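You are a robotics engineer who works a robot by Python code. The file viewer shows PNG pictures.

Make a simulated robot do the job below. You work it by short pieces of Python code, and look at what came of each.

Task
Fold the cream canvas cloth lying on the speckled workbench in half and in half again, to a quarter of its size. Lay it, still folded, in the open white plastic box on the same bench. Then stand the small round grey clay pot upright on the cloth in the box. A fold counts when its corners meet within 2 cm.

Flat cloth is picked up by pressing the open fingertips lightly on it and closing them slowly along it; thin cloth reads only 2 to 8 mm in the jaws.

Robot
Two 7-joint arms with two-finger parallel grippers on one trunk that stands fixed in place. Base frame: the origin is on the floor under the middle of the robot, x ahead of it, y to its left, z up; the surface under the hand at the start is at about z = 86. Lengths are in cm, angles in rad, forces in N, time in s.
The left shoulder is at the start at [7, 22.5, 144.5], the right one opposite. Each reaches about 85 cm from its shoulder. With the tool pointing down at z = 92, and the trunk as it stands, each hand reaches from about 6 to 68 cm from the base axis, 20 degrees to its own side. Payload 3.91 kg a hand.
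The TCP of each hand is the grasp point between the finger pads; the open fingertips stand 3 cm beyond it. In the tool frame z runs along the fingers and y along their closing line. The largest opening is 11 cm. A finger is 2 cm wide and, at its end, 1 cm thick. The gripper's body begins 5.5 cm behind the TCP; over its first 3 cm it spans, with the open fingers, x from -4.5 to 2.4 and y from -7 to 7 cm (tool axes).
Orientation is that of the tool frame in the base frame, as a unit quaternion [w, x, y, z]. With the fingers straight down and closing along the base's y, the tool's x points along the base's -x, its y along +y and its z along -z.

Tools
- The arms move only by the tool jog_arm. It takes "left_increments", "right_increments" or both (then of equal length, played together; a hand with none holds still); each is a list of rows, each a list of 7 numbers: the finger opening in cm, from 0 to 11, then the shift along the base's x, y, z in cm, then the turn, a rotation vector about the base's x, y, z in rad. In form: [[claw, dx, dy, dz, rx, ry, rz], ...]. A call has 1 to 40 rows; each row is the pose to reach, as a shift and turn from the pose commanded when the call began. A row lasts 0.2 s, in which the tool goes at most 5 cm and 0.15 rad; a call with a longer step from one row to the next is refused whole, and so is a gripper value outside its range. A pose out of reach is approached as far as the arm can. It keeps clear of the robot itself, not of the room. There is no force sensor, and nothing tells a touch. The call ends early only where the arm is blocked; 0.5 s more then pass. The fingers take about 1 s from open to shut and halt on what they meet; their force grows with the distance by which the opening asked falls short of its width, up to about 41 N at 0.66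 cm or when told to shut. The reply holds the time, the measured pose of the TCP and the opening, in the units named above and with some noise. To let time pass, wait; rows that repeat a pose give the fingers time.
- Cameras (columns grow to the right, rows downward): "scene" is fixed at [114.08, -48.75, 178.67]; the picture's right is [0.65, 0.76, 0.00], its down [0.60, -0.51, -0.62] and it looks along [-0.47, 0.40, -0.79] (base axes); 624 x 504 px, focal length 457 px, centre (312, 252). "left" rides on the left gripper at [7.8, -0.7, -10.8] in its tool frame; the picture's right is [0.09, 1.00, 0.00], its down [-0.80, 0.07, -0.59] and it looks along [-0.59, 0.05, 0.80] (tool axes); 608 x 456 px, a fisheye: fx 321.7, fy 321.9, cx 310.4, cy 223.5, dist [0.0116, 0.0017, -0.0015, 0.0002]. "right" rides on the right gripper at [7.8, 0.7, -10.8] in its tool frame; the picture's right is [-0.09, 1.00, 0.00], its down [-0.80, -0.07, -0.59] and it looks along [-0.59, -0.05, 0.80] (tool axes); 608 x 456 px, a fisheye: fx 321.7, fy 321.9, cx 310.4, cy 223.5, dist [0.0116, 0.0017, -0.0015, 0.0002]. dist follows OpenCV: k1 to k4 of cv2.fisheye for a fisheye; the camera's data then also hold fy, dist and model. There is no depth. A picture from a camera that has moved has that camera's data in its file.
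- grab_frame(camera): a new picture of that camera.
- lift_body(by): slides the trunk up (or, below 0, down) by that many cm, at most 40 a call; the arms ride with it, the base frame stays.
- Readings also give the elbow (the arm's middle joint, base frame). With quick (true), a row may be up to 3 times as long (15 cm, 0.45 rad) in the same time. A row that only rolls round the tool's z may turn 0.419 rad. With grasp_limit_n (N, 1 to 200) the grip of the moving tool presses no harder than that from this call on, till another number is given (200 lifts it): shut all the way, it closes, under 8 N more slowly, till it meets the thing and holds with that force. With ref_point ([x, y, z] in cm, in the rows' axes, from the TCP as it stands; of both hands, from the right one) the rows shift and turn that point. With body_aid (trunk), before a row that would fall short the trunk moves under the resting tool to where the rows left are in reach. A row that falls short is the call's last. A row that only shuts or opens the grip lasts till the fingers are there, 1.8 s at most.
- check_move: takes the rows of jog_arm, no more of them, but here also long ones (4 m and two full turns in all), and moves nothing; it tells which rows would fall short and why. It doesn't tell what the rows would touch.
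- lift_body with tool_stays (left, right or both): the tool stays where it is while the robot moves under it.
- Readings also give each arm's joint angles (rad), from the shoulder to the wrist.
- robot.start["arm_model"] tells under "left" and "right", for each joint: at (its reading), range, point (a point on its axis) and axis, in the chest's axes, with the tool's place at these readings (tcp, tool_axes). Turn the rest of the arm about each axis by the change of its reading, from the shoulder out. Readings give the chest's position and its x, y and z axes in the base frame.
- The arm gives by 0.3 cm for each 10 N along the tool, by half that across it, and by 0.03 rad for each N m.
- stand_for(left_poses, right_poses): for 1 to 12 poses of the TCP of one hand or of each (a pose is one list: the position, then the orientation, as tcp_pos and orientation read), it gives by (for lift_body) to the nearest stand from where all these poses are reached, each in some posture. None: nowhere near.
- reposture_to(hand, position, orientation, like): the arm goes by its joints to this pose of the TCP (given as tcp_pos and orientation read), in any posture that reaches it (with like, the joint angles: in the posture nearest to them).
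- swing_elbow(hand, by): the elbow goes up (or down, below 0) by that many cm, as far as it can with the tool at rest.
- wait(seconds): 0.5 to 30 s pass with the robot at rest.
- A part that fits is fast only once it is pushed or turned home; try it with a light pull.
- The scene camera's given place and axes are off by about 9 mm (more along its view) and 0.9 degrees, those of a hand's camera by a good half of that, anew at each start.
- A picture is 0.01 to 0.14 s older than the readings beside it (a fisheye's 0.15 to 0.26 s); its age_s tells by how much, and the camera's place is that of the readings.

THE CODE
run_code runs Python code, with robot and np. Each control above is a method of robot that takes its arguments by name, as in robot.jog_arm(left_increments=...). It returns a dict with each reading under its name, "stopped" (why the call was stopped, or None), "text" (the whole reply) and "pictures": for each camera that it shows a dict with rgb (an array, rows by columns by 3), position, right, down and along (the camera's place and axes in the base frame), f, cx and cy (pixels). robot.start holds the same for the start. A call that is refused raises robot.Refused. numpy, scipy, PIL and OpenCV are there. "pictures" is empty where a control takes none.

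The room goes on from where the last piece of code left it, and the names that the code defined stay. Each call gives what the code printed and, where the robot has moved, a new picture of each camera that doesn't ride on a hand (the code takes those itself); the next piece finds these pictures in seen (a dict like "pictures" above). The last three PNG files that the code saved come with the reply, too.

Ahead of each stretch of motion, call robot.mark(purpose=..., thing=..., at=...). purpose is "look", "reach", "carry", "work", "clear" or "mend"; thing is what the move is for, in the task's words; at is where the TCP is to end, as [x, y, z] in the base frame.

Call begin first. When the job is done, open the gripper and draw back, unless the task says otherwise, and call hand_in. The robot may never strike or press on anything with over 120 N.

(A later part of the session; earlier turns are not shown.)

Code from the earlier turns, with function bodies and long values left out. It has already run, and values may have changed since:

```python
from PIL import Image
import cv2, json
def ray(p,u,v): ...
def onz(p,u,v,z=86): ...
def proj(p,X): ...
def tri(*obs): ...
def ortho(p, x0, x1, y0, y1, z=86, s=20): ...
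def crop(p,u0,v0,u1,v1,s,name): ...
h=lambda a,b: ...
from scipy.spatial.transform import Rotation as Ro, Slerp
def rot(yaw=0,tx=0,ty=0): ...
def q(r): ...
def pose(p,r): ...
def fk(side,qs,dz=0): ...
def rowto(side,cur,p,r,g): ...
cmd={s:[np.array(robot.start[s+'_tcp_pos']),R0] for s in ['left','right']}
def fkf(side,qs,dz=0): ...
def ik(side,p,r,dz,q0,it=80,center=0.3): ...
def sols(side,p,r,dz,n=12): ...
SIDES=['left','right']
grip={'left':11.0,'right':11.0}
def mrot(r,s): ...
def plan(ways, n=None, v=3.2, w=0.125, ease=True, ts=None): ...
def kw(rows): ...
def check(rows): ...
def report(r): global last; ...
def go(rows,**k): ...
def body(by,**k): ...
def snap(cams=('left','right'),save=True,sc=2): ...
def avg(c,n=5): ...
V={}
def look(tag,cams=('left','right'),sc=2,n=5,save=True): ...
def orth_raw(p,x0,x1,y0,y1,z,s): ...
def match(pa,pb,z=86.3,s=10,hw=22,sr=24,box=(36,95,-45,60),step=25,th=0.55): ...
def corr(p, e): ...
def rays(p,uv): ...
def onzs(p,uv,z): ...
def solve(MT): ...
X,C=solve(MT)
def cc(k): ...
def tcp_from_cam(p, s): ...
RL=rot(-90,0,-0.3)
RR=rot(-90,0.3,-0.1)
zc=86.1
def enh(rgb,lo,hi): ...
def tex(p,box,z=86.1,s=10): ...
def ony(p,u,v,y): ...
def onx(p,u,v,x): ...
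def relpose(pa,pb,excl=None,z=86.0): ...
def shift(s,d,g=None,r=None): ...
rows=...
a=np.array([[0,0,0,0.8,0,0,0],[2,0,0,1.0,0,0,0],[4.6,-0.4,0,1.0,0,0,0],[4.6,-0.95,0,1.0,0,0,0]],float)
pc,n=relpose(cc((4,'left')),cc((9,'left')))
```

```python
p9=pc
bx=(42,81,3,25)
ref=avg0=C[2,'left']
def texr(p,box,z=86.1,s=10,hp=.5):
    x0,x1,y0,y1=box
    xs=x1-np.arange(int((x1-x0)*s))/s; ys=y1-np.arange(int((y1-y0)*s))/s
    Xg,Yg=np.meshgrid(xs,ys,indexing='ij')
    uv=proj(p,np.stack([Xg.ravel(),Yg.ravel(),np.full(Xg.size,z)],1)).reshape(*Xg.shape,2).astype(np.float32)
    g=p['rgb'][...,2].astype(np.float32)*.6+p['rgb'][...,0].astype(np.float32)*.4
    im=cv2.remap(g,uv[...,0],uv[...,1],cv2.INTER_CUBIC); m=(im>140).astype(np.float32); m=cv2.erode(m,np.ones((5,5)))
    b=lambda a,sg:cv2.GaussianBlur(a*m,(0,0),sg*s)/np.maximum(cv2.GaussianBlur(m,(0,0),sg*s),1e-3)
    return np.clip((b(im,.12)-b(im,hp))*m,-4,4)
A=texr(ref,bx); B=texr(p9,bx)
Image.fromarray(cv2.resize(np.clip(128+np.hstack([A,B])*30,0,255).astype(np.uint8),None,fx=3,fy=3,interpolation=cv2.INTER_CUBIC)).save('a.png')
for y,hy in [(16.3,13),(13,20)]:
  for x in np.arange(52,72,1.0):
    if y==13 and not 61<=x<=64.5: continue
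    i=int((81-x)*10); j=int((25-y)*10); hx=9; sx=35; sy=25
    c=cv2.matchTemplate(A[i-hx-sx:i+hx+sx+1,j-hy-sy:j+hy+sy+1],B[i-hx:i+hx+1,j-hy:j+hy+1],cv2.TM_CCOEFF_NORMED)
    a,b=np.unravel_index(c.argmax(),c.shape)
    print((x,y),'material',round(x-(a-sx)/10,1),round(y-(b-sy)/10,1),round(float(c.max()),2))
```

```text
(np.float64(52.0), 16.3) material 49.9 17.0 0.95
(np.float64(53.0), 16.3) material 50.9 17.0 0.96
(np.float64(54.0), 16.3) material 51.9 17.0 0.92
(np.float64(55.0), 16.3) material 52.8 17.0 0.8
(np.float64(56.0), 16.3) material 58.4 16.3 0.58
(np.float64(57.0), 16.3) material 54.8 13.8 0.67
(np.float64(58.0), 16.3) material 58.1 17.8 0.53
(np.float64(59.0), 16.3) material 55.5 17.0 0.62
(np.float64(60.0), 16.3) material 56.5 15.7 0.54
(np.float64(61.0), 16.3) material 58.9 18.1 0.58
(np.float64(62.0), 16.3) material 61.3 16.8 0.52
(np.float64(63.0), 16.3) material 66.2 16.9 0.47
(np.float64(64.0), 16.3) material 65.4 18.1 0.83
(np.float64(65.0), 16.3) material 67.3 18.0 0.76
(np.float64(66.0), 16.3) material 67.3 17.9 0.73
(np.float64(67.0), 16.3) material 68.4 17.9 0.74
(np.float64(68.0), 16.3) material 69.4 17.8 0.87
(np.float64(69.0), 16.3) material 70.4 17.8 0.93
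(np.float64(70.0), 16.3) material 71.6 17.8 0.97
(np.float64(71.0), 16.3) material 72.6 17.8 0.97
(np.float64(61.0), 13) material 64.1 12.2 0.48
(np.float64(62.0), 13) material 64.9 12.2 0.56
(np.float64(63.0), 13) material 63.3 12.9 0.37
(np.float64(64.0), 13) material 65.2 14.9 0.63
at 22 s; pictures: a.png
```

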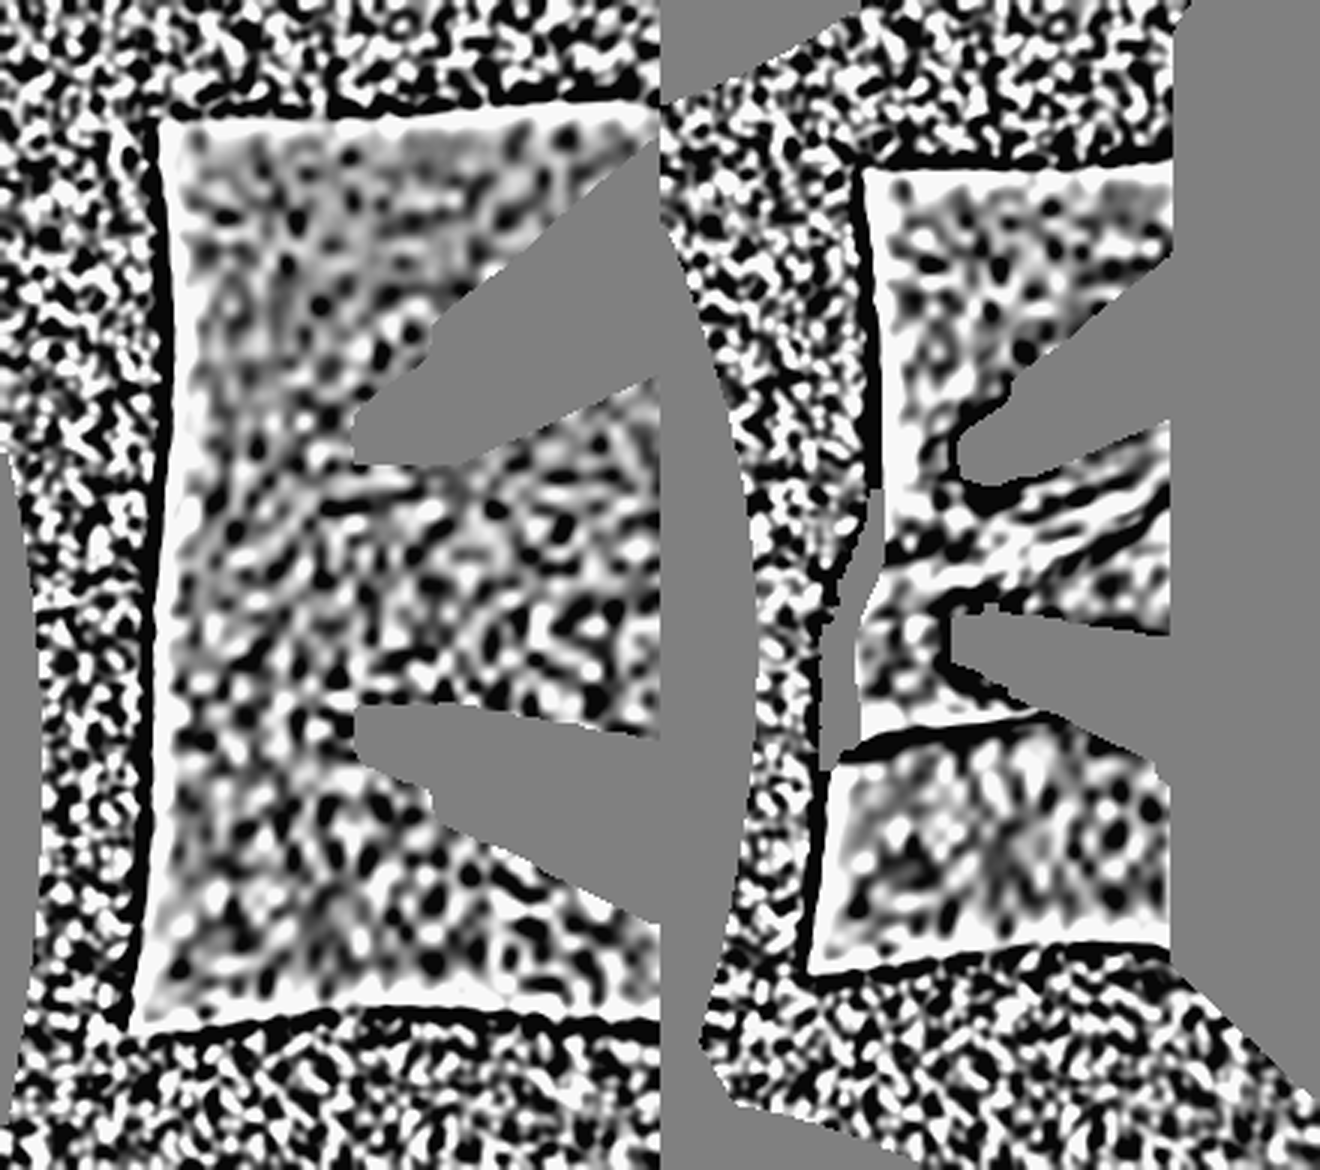

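```python
robot.mark(purpose='mend',thing='cream canvas cloth',at=[49.6,14.3,89.05])
rows=plan({'left':[([61.5,14.3,92.3],RL,4.6),([56,14.3,92.8],RL,2.5),([53,14.3,91],RL,1.5),([52.9,14.3,88.55],RL,1.5),([52.7,14.3,88.55],RL,1.5),([49.5,14.5,88.55],RL,1.5),([49.4,14.5,90.5],RL,1.5),([54,14.3,92.6],RL,4.5),([61,14.2,92.3],RL,7.5)]},ts=[1.5,2,1.5,2,1,5,1.5,2,3.5],ease=False)
print(rows['left'][:,:4])
if 'every row' in check(rows):
    go(rows)
    look(10,('left',),n=8); look(10,('scene',),n=8,save=False)
    crop(V[10,'scene'],265,170,435,320,7,'a.png')
    pc,n=relpose(cc((4,'left')),cc((10,'left'))); print(n,pc['position'],cc((10,'left'))['position'])
    Image.fromarray(ortho(pc,42,80,4,24,86.1,s=24)).save('b.png')
```

```text
[[  4.6   -0.29   0.     2.27]
 [  4.35  -1.43   0.     3.03]
 [  3.06  -4.66   0.     3.28]
 [  2.06  -7.38   0.     2.99]
 [  1.5   -9.1    0.     1.52]
 [  1.5   -9.15   0.    -0.01]
 [  1.5   -9.2    0.    -0.93]
 [  1.5   -9.4    0.    -0.93]
 [  1.5   -9.89   0.02  -0.93]
 [  1.5  -10.67   0.07  -0.93]
 [  1.5  -11.53   0.13  -0.93]
 [  1.5  -12.24   0.18  -0.93]
 [  1.5  -12.6    0.2   -0.93]
 [  1.5  -12.69   0.2    0.25]
 [  1.86 -12.18   0.17   1.68]
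 [  3.72  -9.42   0.04   2.9 ]
 [  5.05  -7.03  -0.02   3.12]
 [  6.06  -4.95  -0.06   3.1 ]
 [  6.9   -2.97  -0.09   3.01]
 [  7.5   -1.1   -0.1    2.82]]
20 rows: every row is in reach
t 26.6 stopped None chest [0.52, 0.08, 134.74]
left pos [60.74, 14.25, 92.36] err [-0.26  0.05  0.06] roterr(deg) [-0.24  0.22 -0.  ] open 7.53 q [1.475, 0.176, -2.093, 0.834, -1.089, 0.276, 0.752] el [36.57, 26.41, 131.0]
right pos [61.39, -5.34, 89.11] err [-0.21 -0.14  0.46] roterr(deg) [-0.3  -0.23  0.32] open 0.22 q [0.672, -0.201, -0.239, 0.799, 0.061, -1.487, 1.815] el [26.87, -15.81, 113.11]
5 [ 59.59  21.45 103.08] [ 59.98  21.45 103.21]
at 27 s; pictures: scene, left.png, a.png, b.png
```

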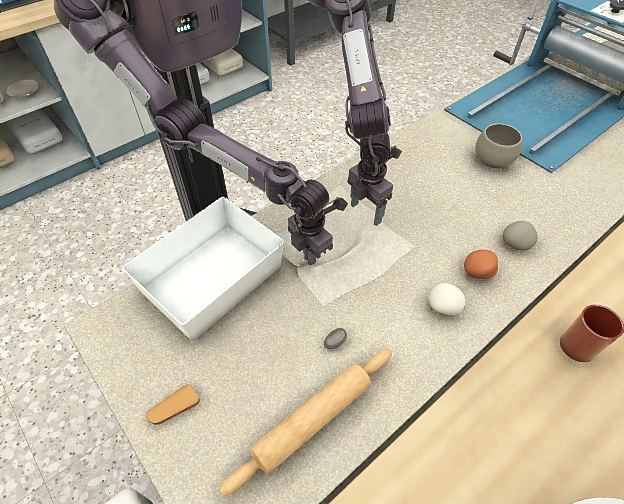

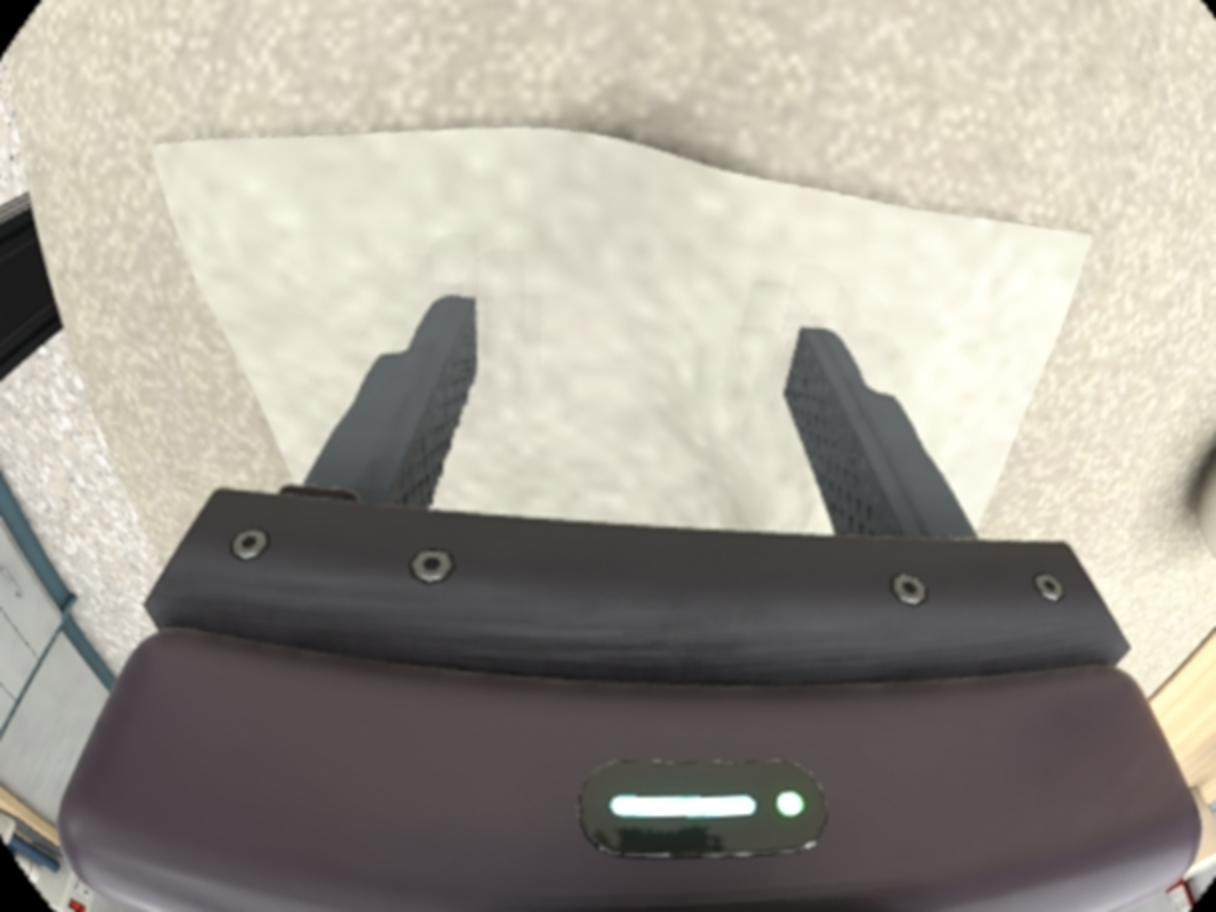

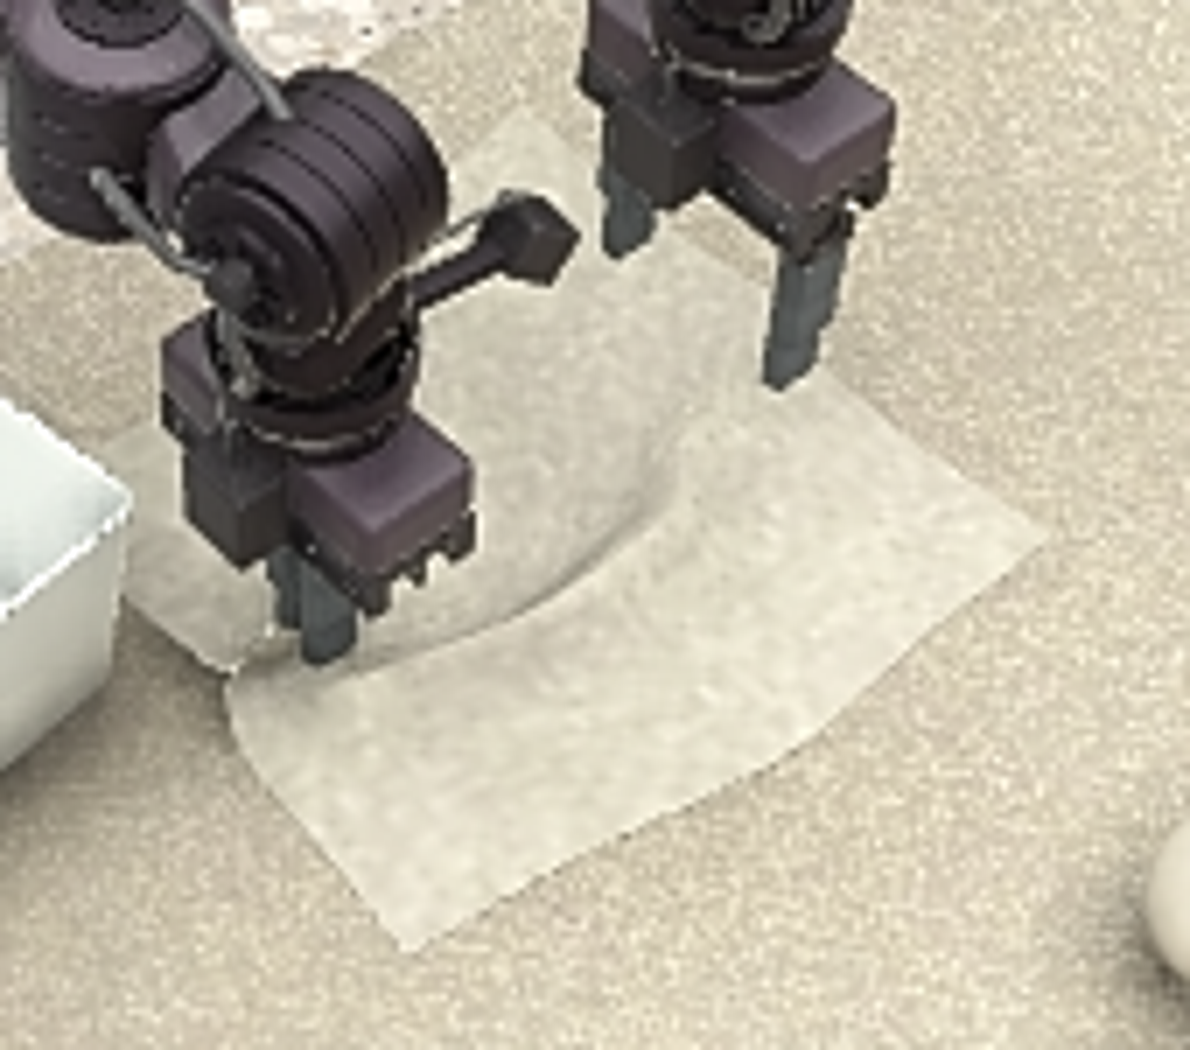

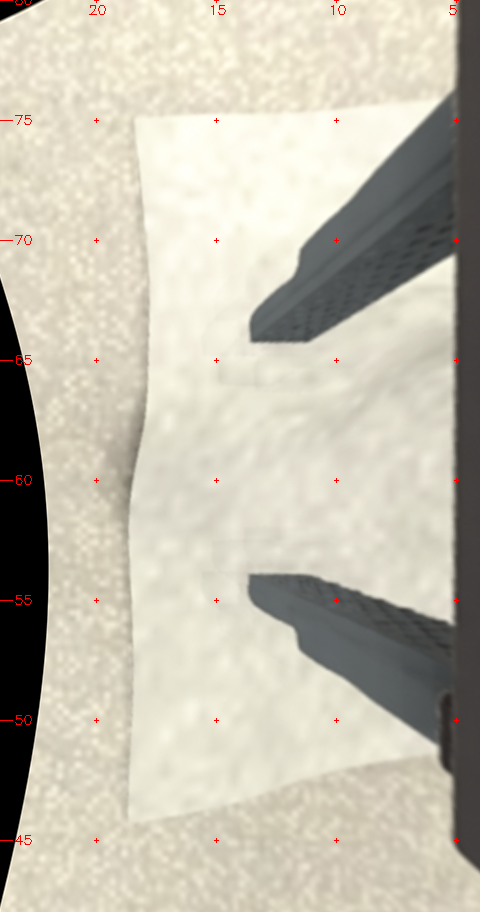

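```python
robot.mark(purpose='reach',thing='cream canvas cloth',at=[60.85,13.3,89.05])
rows=plan({'left':[([60.95,13.3,89.8],RL,7.2),([60.95,13.3,88.5],RL,7.2)]},ts=[2,2],ease=False)
a=rows['left']; a=np.vstack([a]+[np.r_[g,a[-1,1:]] for g in np.linspace(6.8,0,15)])
go({'left':a})
look(11,('left',),n=8); look(11,('scene',),n=8,save=False)
crop(V[11,'scene'],265,170,435,320,7,'a.png')
pc,n=relpose(cc((4,'left')),cc((11,'left'))); print(n,pc['position'],cc((11,'left'))['position'])
Image.fromarray(ortho(pc,42,80,4,24,86.1,s=24)).save('b.png')
```

```text
t 34.1 stopped None chest [0.45, 0.06, 134.79]
left pos [61.05, 13.16, 89.15] err [ 0.1  -0.14  0.65] roterr(deg) [ 0.   -0.19 -0.08] open 0.21 q [1.389, 0.089, -2.119, 0.682, -1.047, 0.293, 0.724] el [36.55, 23.44, 128.35]
right pos [61.38, -5.37, 89.12] err [-0.22 -0.17  0.47] roterr(deg) [-0.22 -0.31  0.32] open 0.22 q [0.674, -0.201, -0.239, 0.796, 0.061, -1.484, 1.815] el [26.87, -15.81, 113.11]
4 [60.18 20.04 99.89] [60.1  20.28 99.91]
at 34 s; pictures: scene, left.png, a.png, b.png
```

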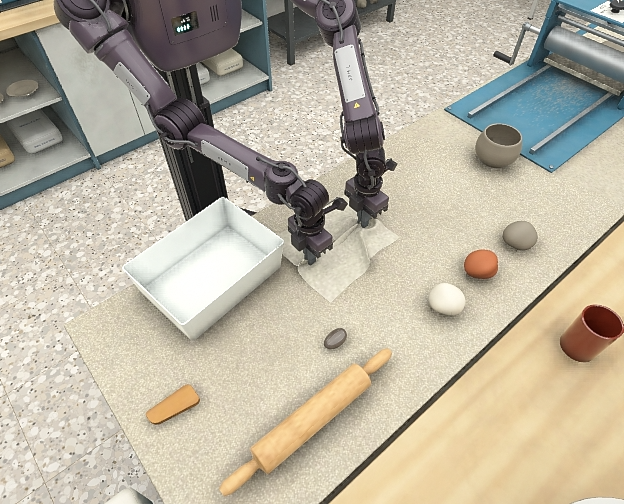

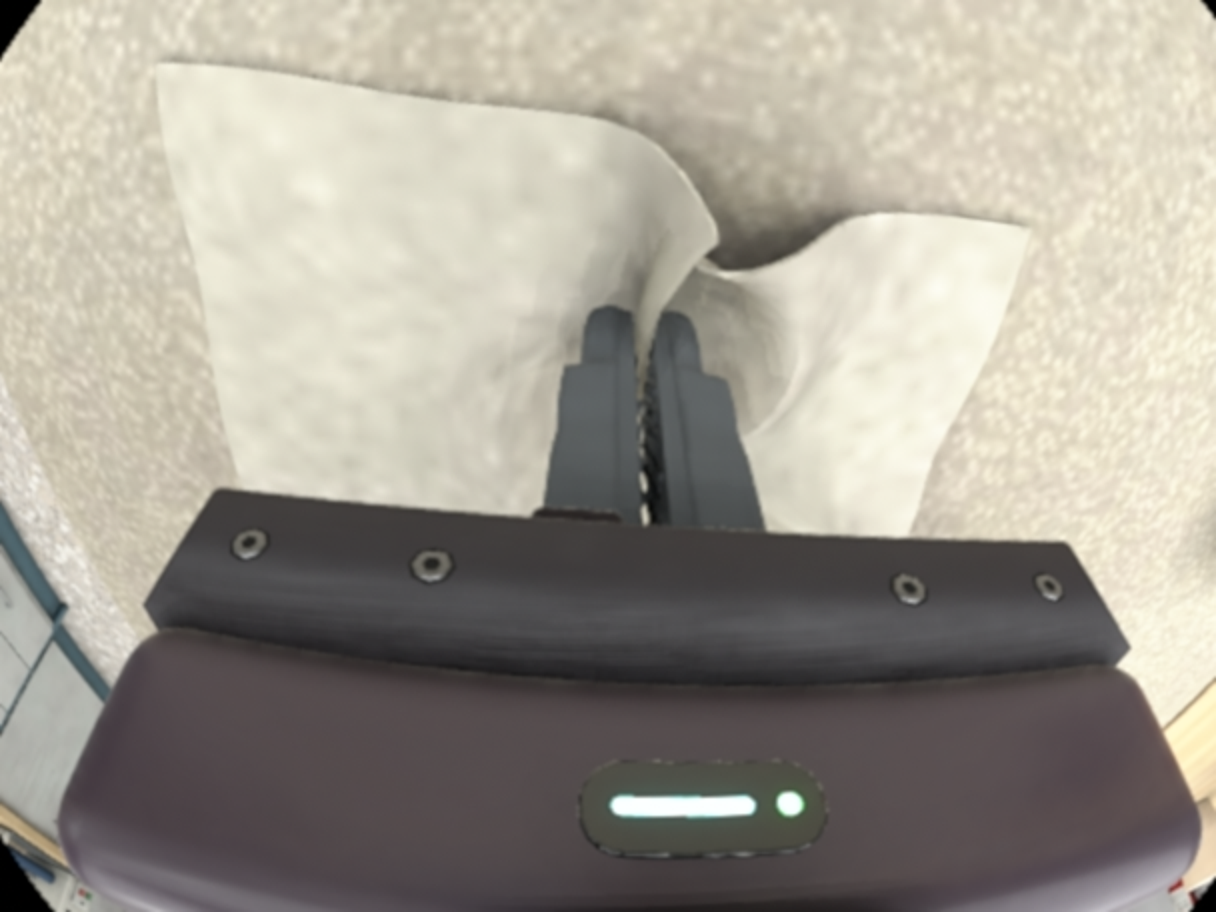

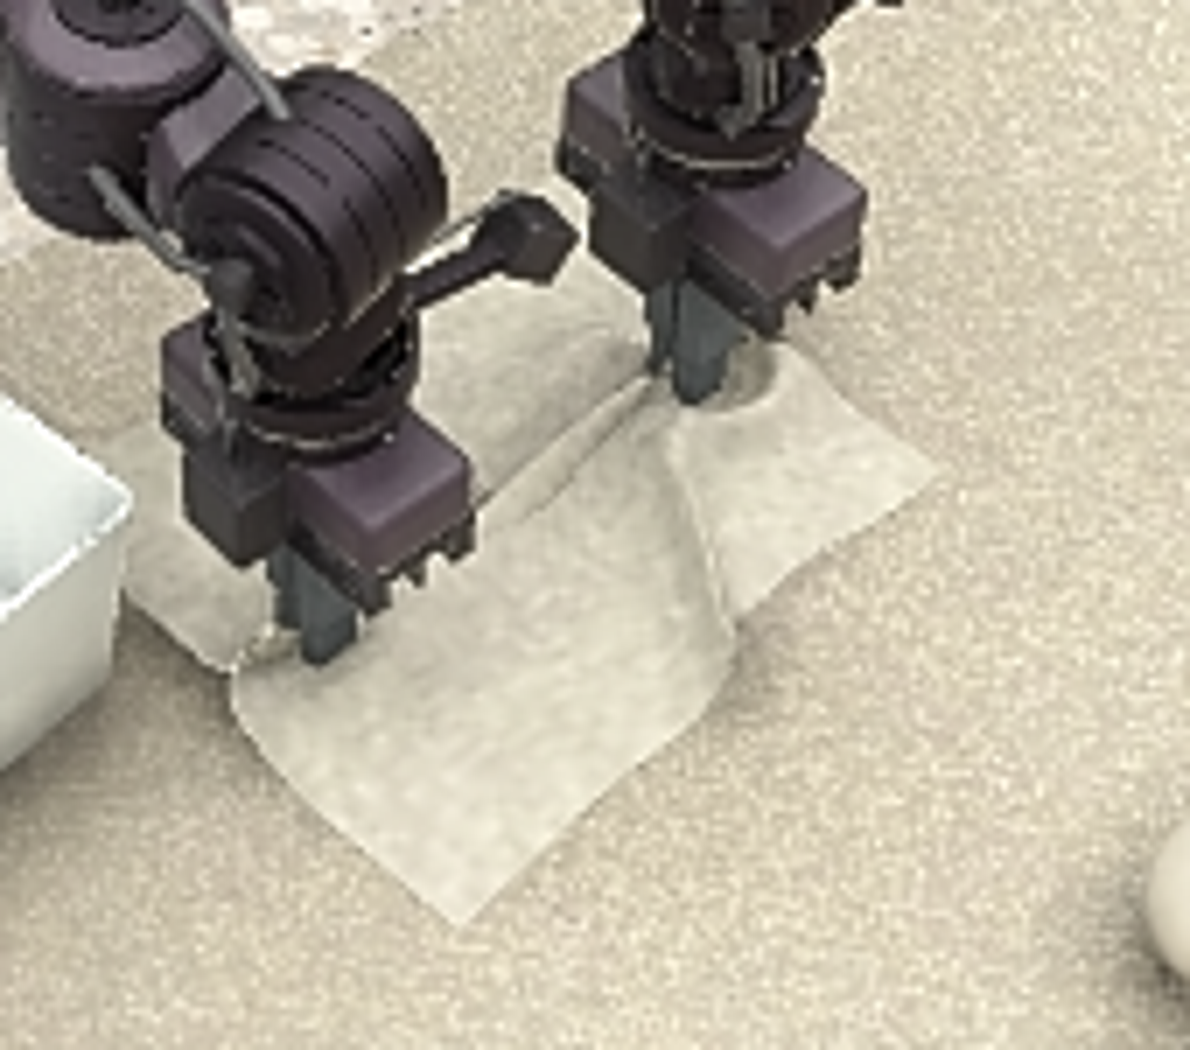

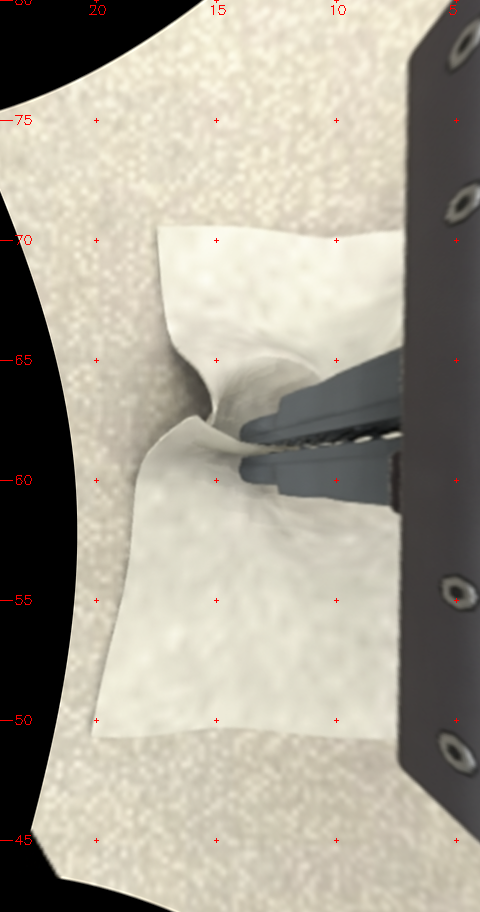

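```python
robot.mark(purpose='work',thing='cream canvas cloth',at=[61.2,21.3,102.8])
rows=plan({'left':[([61.0,13.7,93],RL,0),([61.1,15.5,99],RL,0),([61.2,21.3,102.5],RL,0)],
           'right':[([61.6,-5.2,93.6],RR,0),([61.5,-3.9,100],RR,0),([61.3,1.8,103.6],RR,0)]},v=1.5)
if 'every row' in check(rows):
    go(rows)
    look(12,('left','right'),n=4); look(12,('scene',),n=8,save=False)
    crop(V[12,'scene'],275,130,445,280,7,'a.png')
```

```text
15 rows: every row is in reach
t 38.8 stopped None chest [0.64, 0.01, 134.73]
left pos [60.96, 21.13, 102.81] err [-0.24 -0.17  0.31] roterr(deg) [-0.73  0.06 -0.41] open 0.21 q [1.71, 0.419, -2.068, 1.093, -1.216, 0.318, 0.693] el [35.05, 32.93, 137.77]
right pos [61.07, 1.31, 103.79] err [-0.23 -0.49  0.19] roterr(deg) [ 0.35 -0.06  0.16] open 0.22 q [0.983, -0.323, 0.045, 0.661, -1.208, -1.792, 3.009] el [32.0, -12.7, 120.78]
time: 38.8
left_tcp_pos: [60.96, 21.13, 102.81]
left_orientation: [0.006, 0.71, 0.705, -0.003]
left_opening: 0.21
left_joint angles: [1.71, 0.419, -2.068, 1.093, -1.216, 0.318, 0.693]
left_elbow: [35.05, 32.93, 137.77]
right_tcp_pos: [61.07, 1.31, 103.79]
right_orientation: [-0.003, 0.706, 0.708, 0.005]
right_opening: 0.22
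right_joint angles: [0.983, -0.323, 0.045, 0.661, -1.208, -1.792, 3.009]
right_elbow: [32.0, -12.7, 120.78]
right hand out of reach, approached as far as the arm can: row 15 (row 15: the arm would meet the robot's body; short by 0.5 cm and 0.0 rad)
left joints allow a turn about the tool's z of: [4.014, -2.443]
right joints allow a turn about the tool's z of: [0.0, -6.283]
trunk travel left (down, up): [-84.0, 10.0]
chest position: [0.64, 0.01, 134.73]
chest axes: [[1.0, 0.0, -0.0053], [0.0, 1.0, -0.0009], [0.0053, 0.0009, 1.0]]
at 40 s; pictures: scene, left.png, right.png, a.png
```

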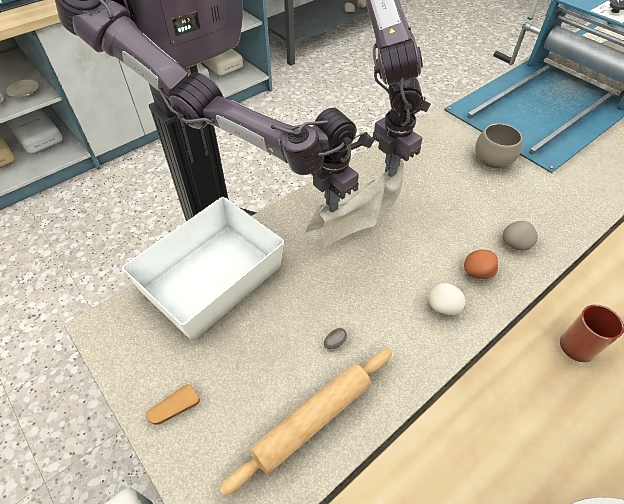

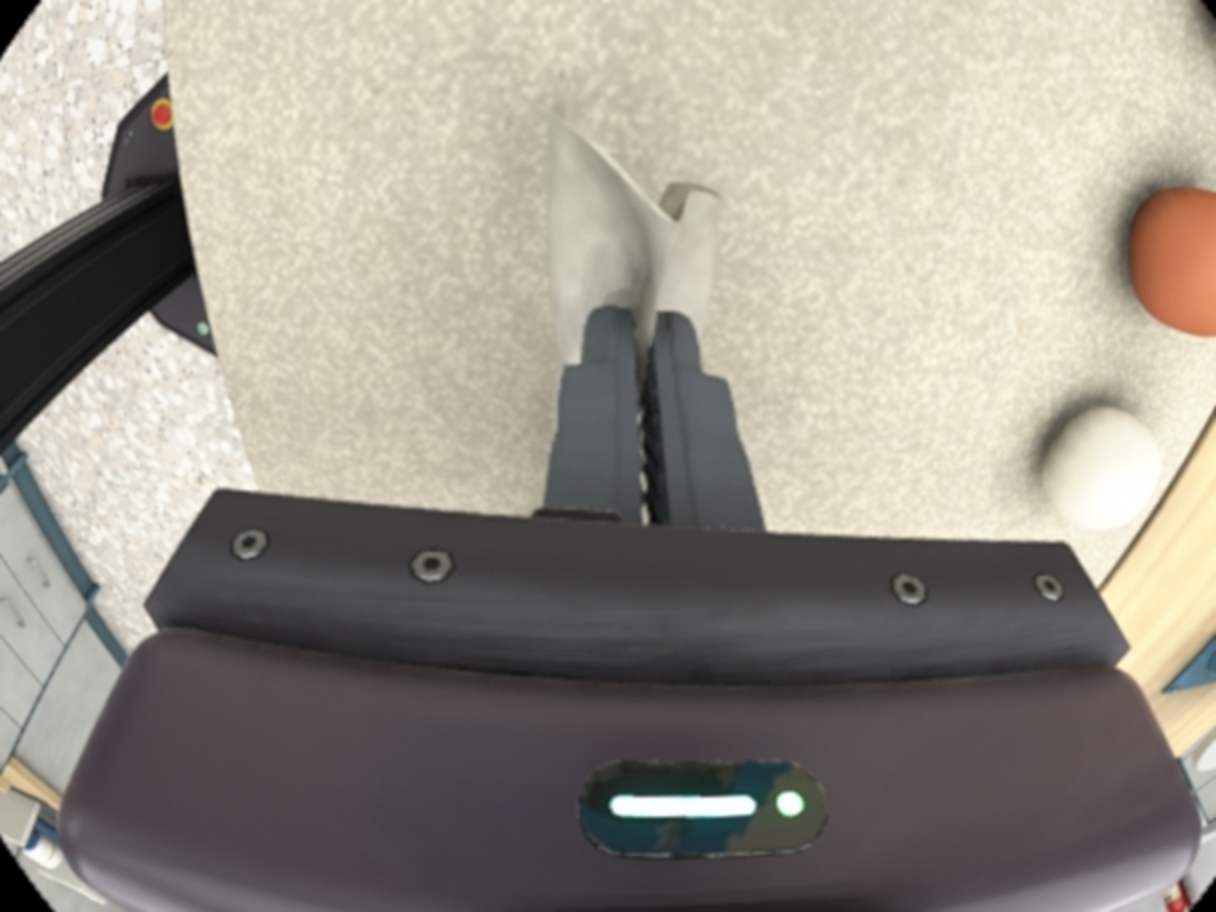

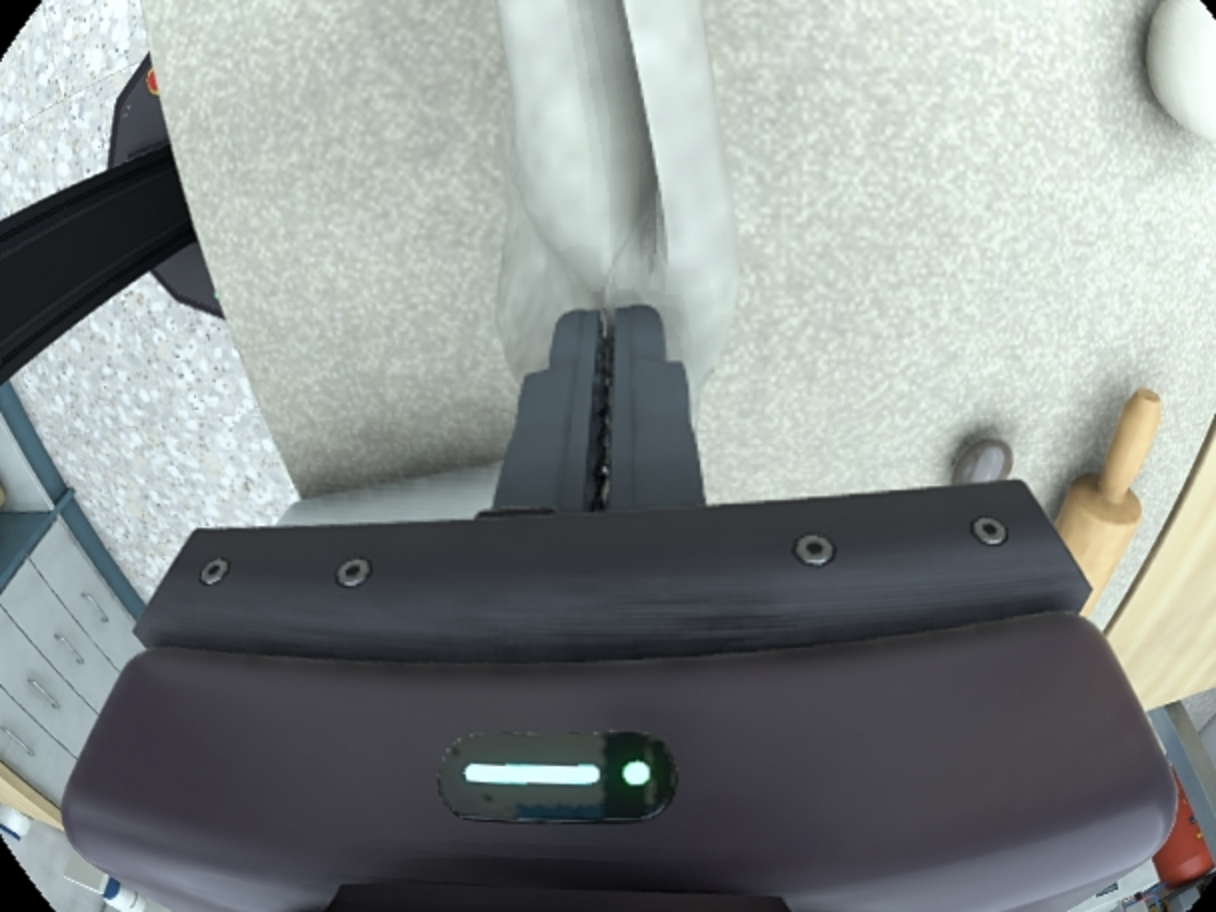

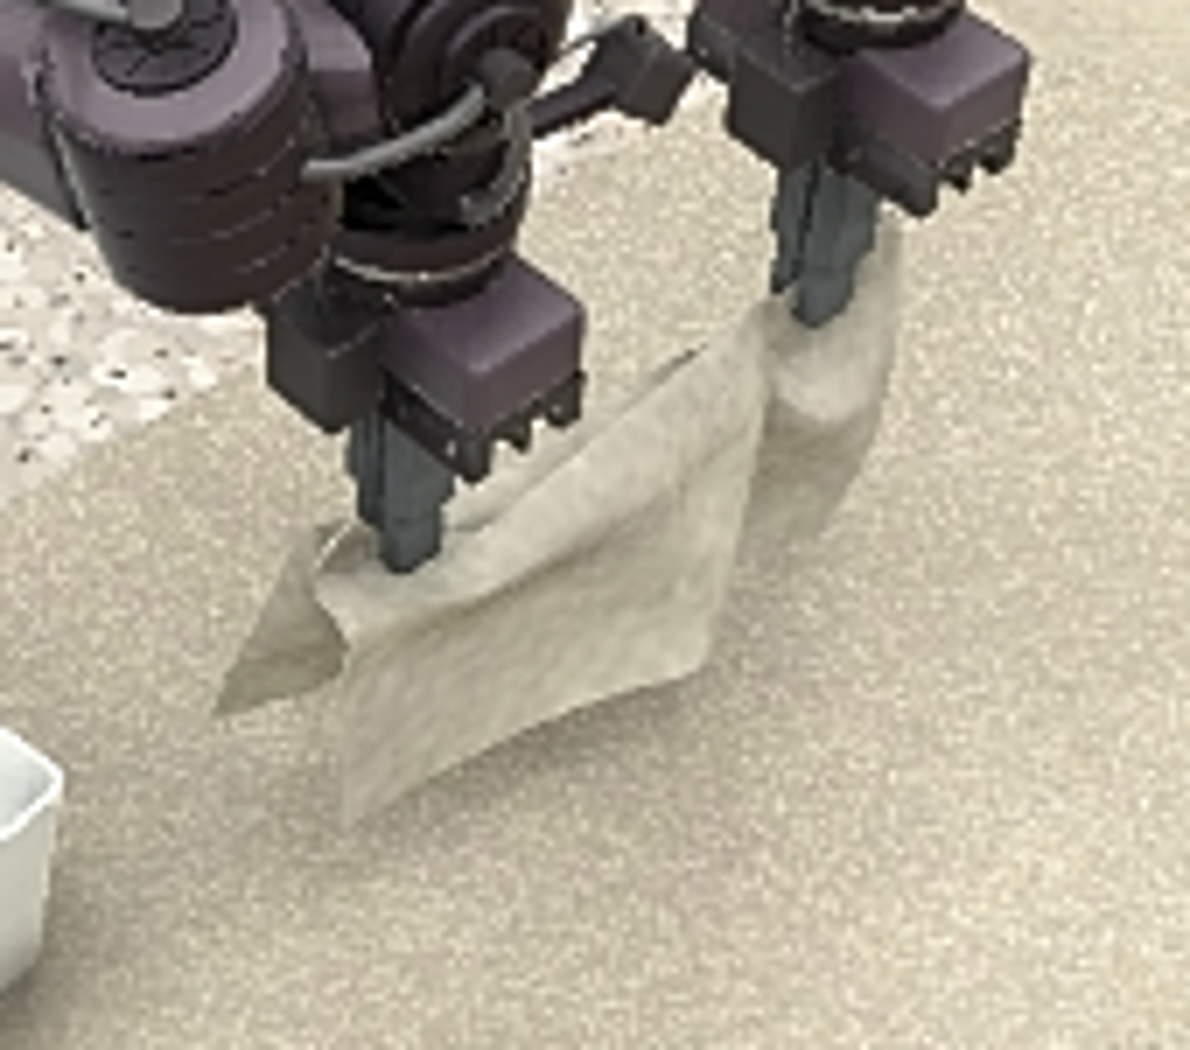

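```python
s_=cc((12,'scene')); l_=cc((12,'left')); r_=cc((12,'right'))
sc=lambda a,b,u0=275,v0=130,k=7:(u0+a/k-.5,v0+b/k-.5)
for nm,q_,xs in [('FR',(348,828),[61,62,63,64]),('NR',(213,716),[57,58,59,60,61]),('pleat',(703,668),[62,63,64,65]),('FL',(830,530),[61,62,63,64])]:
    print(nm,[onx(s_,*sc(*q_),x) for x in xs])
print(tri((s_,*sc(830,530)),(l_,*h(720,195))))
print([onz(l_,*h(548,108),z) for z in [86,87,88,90]])
V[12,'scene']=avg('scene',16)
a=V[12,'scene']['rgb'][160:260,295:415].astype(np.float32); a=np.clip((a-110)*2,0,255).astype(np.uint8)
Image.fromarray(cv2.resize(a,None,fx=10,fy=10,interpolation=cv2.INTER_CUBIC)).save('a.png')
a=V[12,'left']['rgb'][30:200,240:400].astype(np.float32); a=np.clip((a-130)*2.2,0,255).astype(np.uint8)
Image.fromarray(cv2.resize(a,None,fx=6,fy=6,interpolation=cv2.INTER_CUBIC)).save('b.png')
```

```text
FR [array([61.  , -0.33, 87.11]), array([62.  , -1.25, 88.82]), array([63.  , -2.17, 90.52]), array([64.  , -3.1 , 92.22])]
NR [array([57.  , -3.31, 92.02]), array([58.  , -4.11, 93.51]), array([59.  , -4.92, 95.01]), array([60.  , -5.72, 96.51]), array([61.  , -6.53, 98.01])]
pleat [array([62.  , 17.31, 83.87]), array([63.  , 16.03, 85.67]), array([64.  , 14.76, 87.46]), array([65.  , 13.48, 89.26])]
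FL [array([61.  , 25.18, 85.56]), array([62.  , 23.78, 87.29]), array([63.  , 22.38, 89.02]), array([64.  , 20.98, 90.75])]
(array([63.88, 22.13, 89.74]), [0.57, 0.57])
[array([57.45, 24.71, 86.  ]), array([57.54, 24.85, 87.  ]), array([57.63, 24.99, 88.  ]), array([57.82, 25.26, 90.  ])]
at 40 s; pictures: a.png, b.png
```

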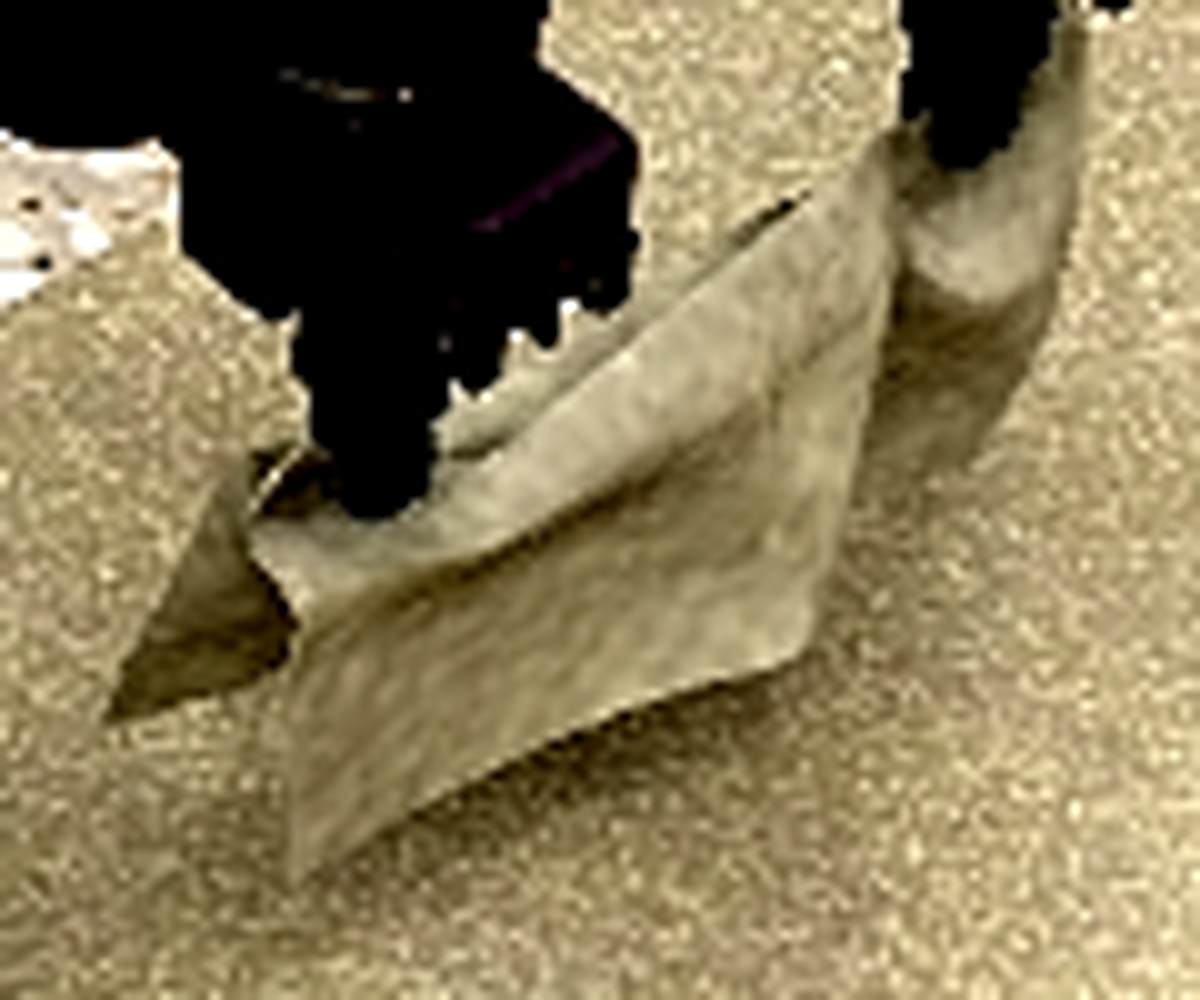

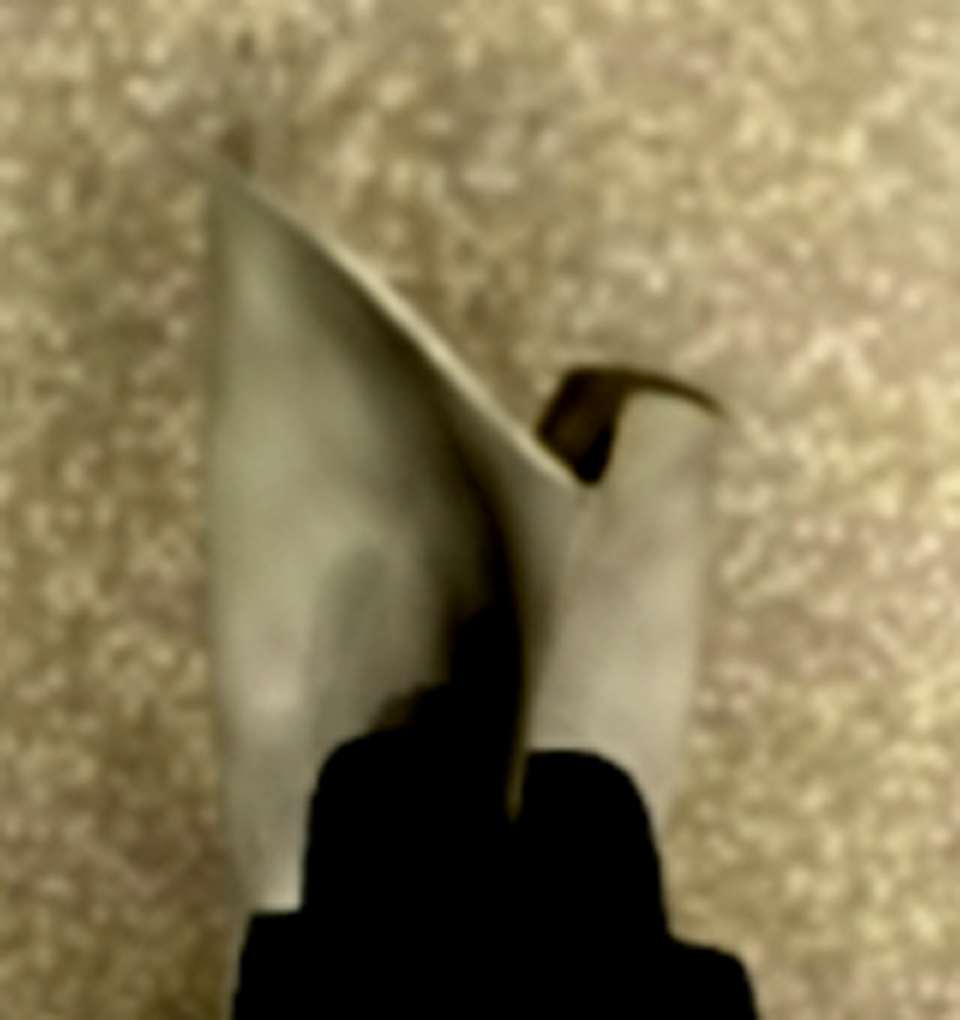

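```python
def tipw(tip,r,g): return (np.array(tip,float)-3*r.apply([0,0,1]),r,g)
cmd['right'][0]=np.array([61.3,1.5,103.6])
path=[(59.3,97.6,-7),(55.5,93.3,-20),(51,89.6,-34),(47.5,88.0,-43),(45.5,87.6,-45)]
rows=plan({'left':[tipw([x,21.6,z-0.8*(1-i/4)],rot(-90,0,t),0) for i,(x,z,t) in enumerate(path)],
           'right':[tipw([x,1.5,z],rot(-90,0,t),0) for x,z,t in path]},v=1.6,w=.07)
if 'every row' in check(rows):
    robot.mark(purpose='work',thing='cream canvas cloth',at=[43.4,21.6,89.7])
    go(rows)
    look(13,('left','right'),n=4); look(13,('scene',),n=12,save=False)
    Image.fromarray(ortho(cc((13,'scene')),36,70,-12,34,86.2,s=24)).save('a.png')
```

```text
17 rows: right hand would fall short: row 2, 3, 4, 5, 6, 7, 8, 9, 10, 11, 12, 13, 14, 15, 16, 17 (row 2: the arm would meet the robot's body; short by 1.1 cm and 0.035 rad; another posture of the arm reaches the last pose; with body_aid the robot looks for a place from which the rows are in reach)
at 40 s; pictures: scene
```

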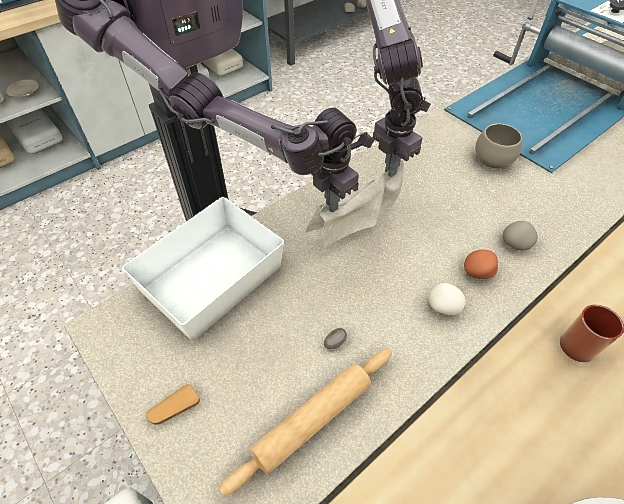

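```python
def lay(path,dy=(0,0,0,0,0),yaw=(0,0,0,0,0),tx=(0,0,0,0,0)):
    return plan({'left':[tipw([x,21.6+dy[i],z-0.8*(1-i/4)],rot(-90,0,t),0) for i,(x,z,t) in enumerate(path)],
           'right':[tipw([x,1.5+dy[i],z],Ro.from_euler('x',tx[i],degrees=True)*rot(-90+yaw[i],0,t),0) for i,(x,z,t) in enumerate(path)]},v=1.6,w=.07)
for nm,k in [('dy',dict(dy=(-1.5,-2,-2,-2,-2))),('yaw+',dict(yaw=(8,10,10,10,10))),('yaw-',dict(yaw=(-8,-10,-10,-10,-10))),('tx',dict(tx=(6,8,8,8,8))),('tx2',dict(tx=(10,15,15,15,15))),('tx yaw',dict(tx=(8,10,10,10,10),yaw=(8,10,10,10,10)))]:
    print(nm,end=' '); check(lay(path,**k))
p2=[(x,z,0) for x,z,t in path]; print('notilt',end=' '); check(lay(p2))
p2=[(x,z,t*.6) for x,z,t in path]; print('half',end=' '); check(lay(p2))
```

```text
dy 17 rows: right hand would fall short: row 2, 3, 4, 5, 6, 7, 8, 9, 10, 11, 12, 13, 14, 15, 16, 17 (row 2: the arm would meet the robot's body; short by 1.0 cm and 0.035 rad; another posture of the arm reaches the last pose; with body_aid the robot looks for a place from which the rows are in reach)
yaw+ 17 rows: every row is in reach
yaw- 17 rows: right hand would fall short: row 2, 3, 4, 5, 6, 7, 8, 9, 10, 11, 12, 13, 14, 15, 16, 17 (row 2: the arm would meet the robot's body; short by 1.2 cm and 0.07 rad; another posture of the arm reaches the last pose; with body_aid the robot looks for a place from which the rows are in reach)
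tx 17 rows: right hand would fall short: row 2, 3, 4, 5, 6, 7, 8, 9, 10, 11, 12, 13, 14, 15, 16, 17 (row 2: the arm would meet the robot's body; short by 1.2 cm and 0.052 rad; another posture of the arm reaches the last pose; with body_aid the robot looks for a place from which the rows are in reach)
tx2 18 rows: right hand would fall short: row 2, 3, 4, 5, 6, 7, 8, 9, 10, 11, 12, 13, 14, 15, 16, 17, 18 (row 2: the arm would meet the robot's body; short by 0.8 cm and 0.052 rad; another posture of the arm reaches the last pose; with body_aid the robot looks for a place from which the rows are in reach)
tx yaw 18 rows: right hand would fall short: row 3, 4, 5, 6, 7, 8, 9, 10, 11, 12, 13, 14, 15, 16, 17, 18 (row 3: the arm would meet the robot's body; short by 0.7 cm and 0.035 rad; another posture of the arm reaches the last pose; with body_aid the robot looks for a place from which the rows are in reach)
notilt 16 rows: right hand would fall short: row 3, 4, 5, 6, 7, 8, 9, 10, 11, 12, 13, 14, 15, 16 (row 3: the arm would meet the robot's body; short by 1.1 cm and 0.0 rad; another posture of the arm reaches the last pose; with body_aid the robot looks for a place from which the rows are in reach)
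half 16 rows: right hand would fall short: row 2, 3, 4, 5, 6, 7, 8, 9, 10, 11, 12, 13, 14, 15, 16 (row 2: the arm would meet the robot's body; short by 0.8 cm and 0.017 rad; another posture of the arm reaches the last pose; with body_aid the robot looks for a place from which the rows are in reach)
at 40 s; pictures: scene
```

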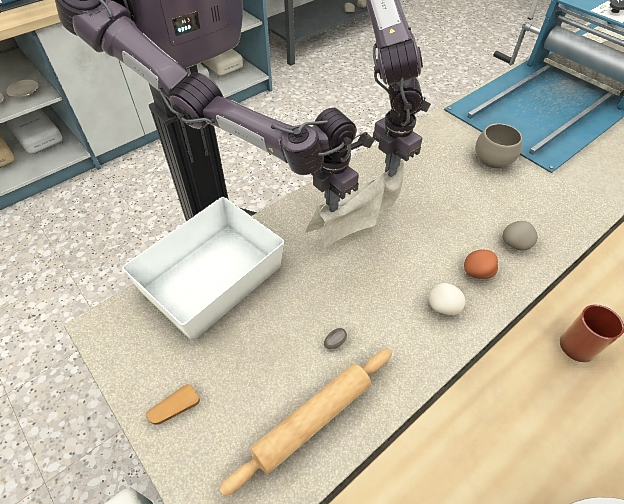

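```python
good=None
for k in [dict(yaw=(14,14,8,3,0)),dict(yaw=(14,15,12,8,6)),dict(yaw=(12,12,10,10,10)),dict(yaw=(8,10,10,10,10))]:
    rows=lay(path,**k); print(k,end=' ')
    if 'every row' in check(rows): good=rows; break
robot.mark(purpose='work',thing='cream canvas cloth',at=[43.4,21.6,89.7])
go(good)
look(13,('left','right'),n=4); look(13,('scene',),n=12,save=False)
Image.fromarray(ortho(cc((13,'scene')),36,70,-12,34,86.2,s=24)).save('a.png')
```

```text
{'yaw': (14, 14, 8, 3, 0)} 18 rows: every row is in reach
t 44.7 stopped None chest [0.49, 0.07, 134.51]
left pos [43.25, 21.39, 89.99] err [-0.13 -0.21  0.27] roterr(deg) [-0.58  0.18 -0.5 ] open 0.21 q [1.18, 1.031, -2.26, 2.032, 0.358, -0.923, 0.049] el [21.84, 47.28, 127.19]
right pos [43.29, 1.44, 90.09] err [-0.09 -0.06  0.37] roterr(deg) [0.22 0.03 0.53] open 0.22 q [0.782, 0.407, -1.82, 1.758, 0.468, -1.333, 2.909] el [26.53, -32.57, 114.04]
at 45 s; pictures: scene, left.png, right.png, a.png
```

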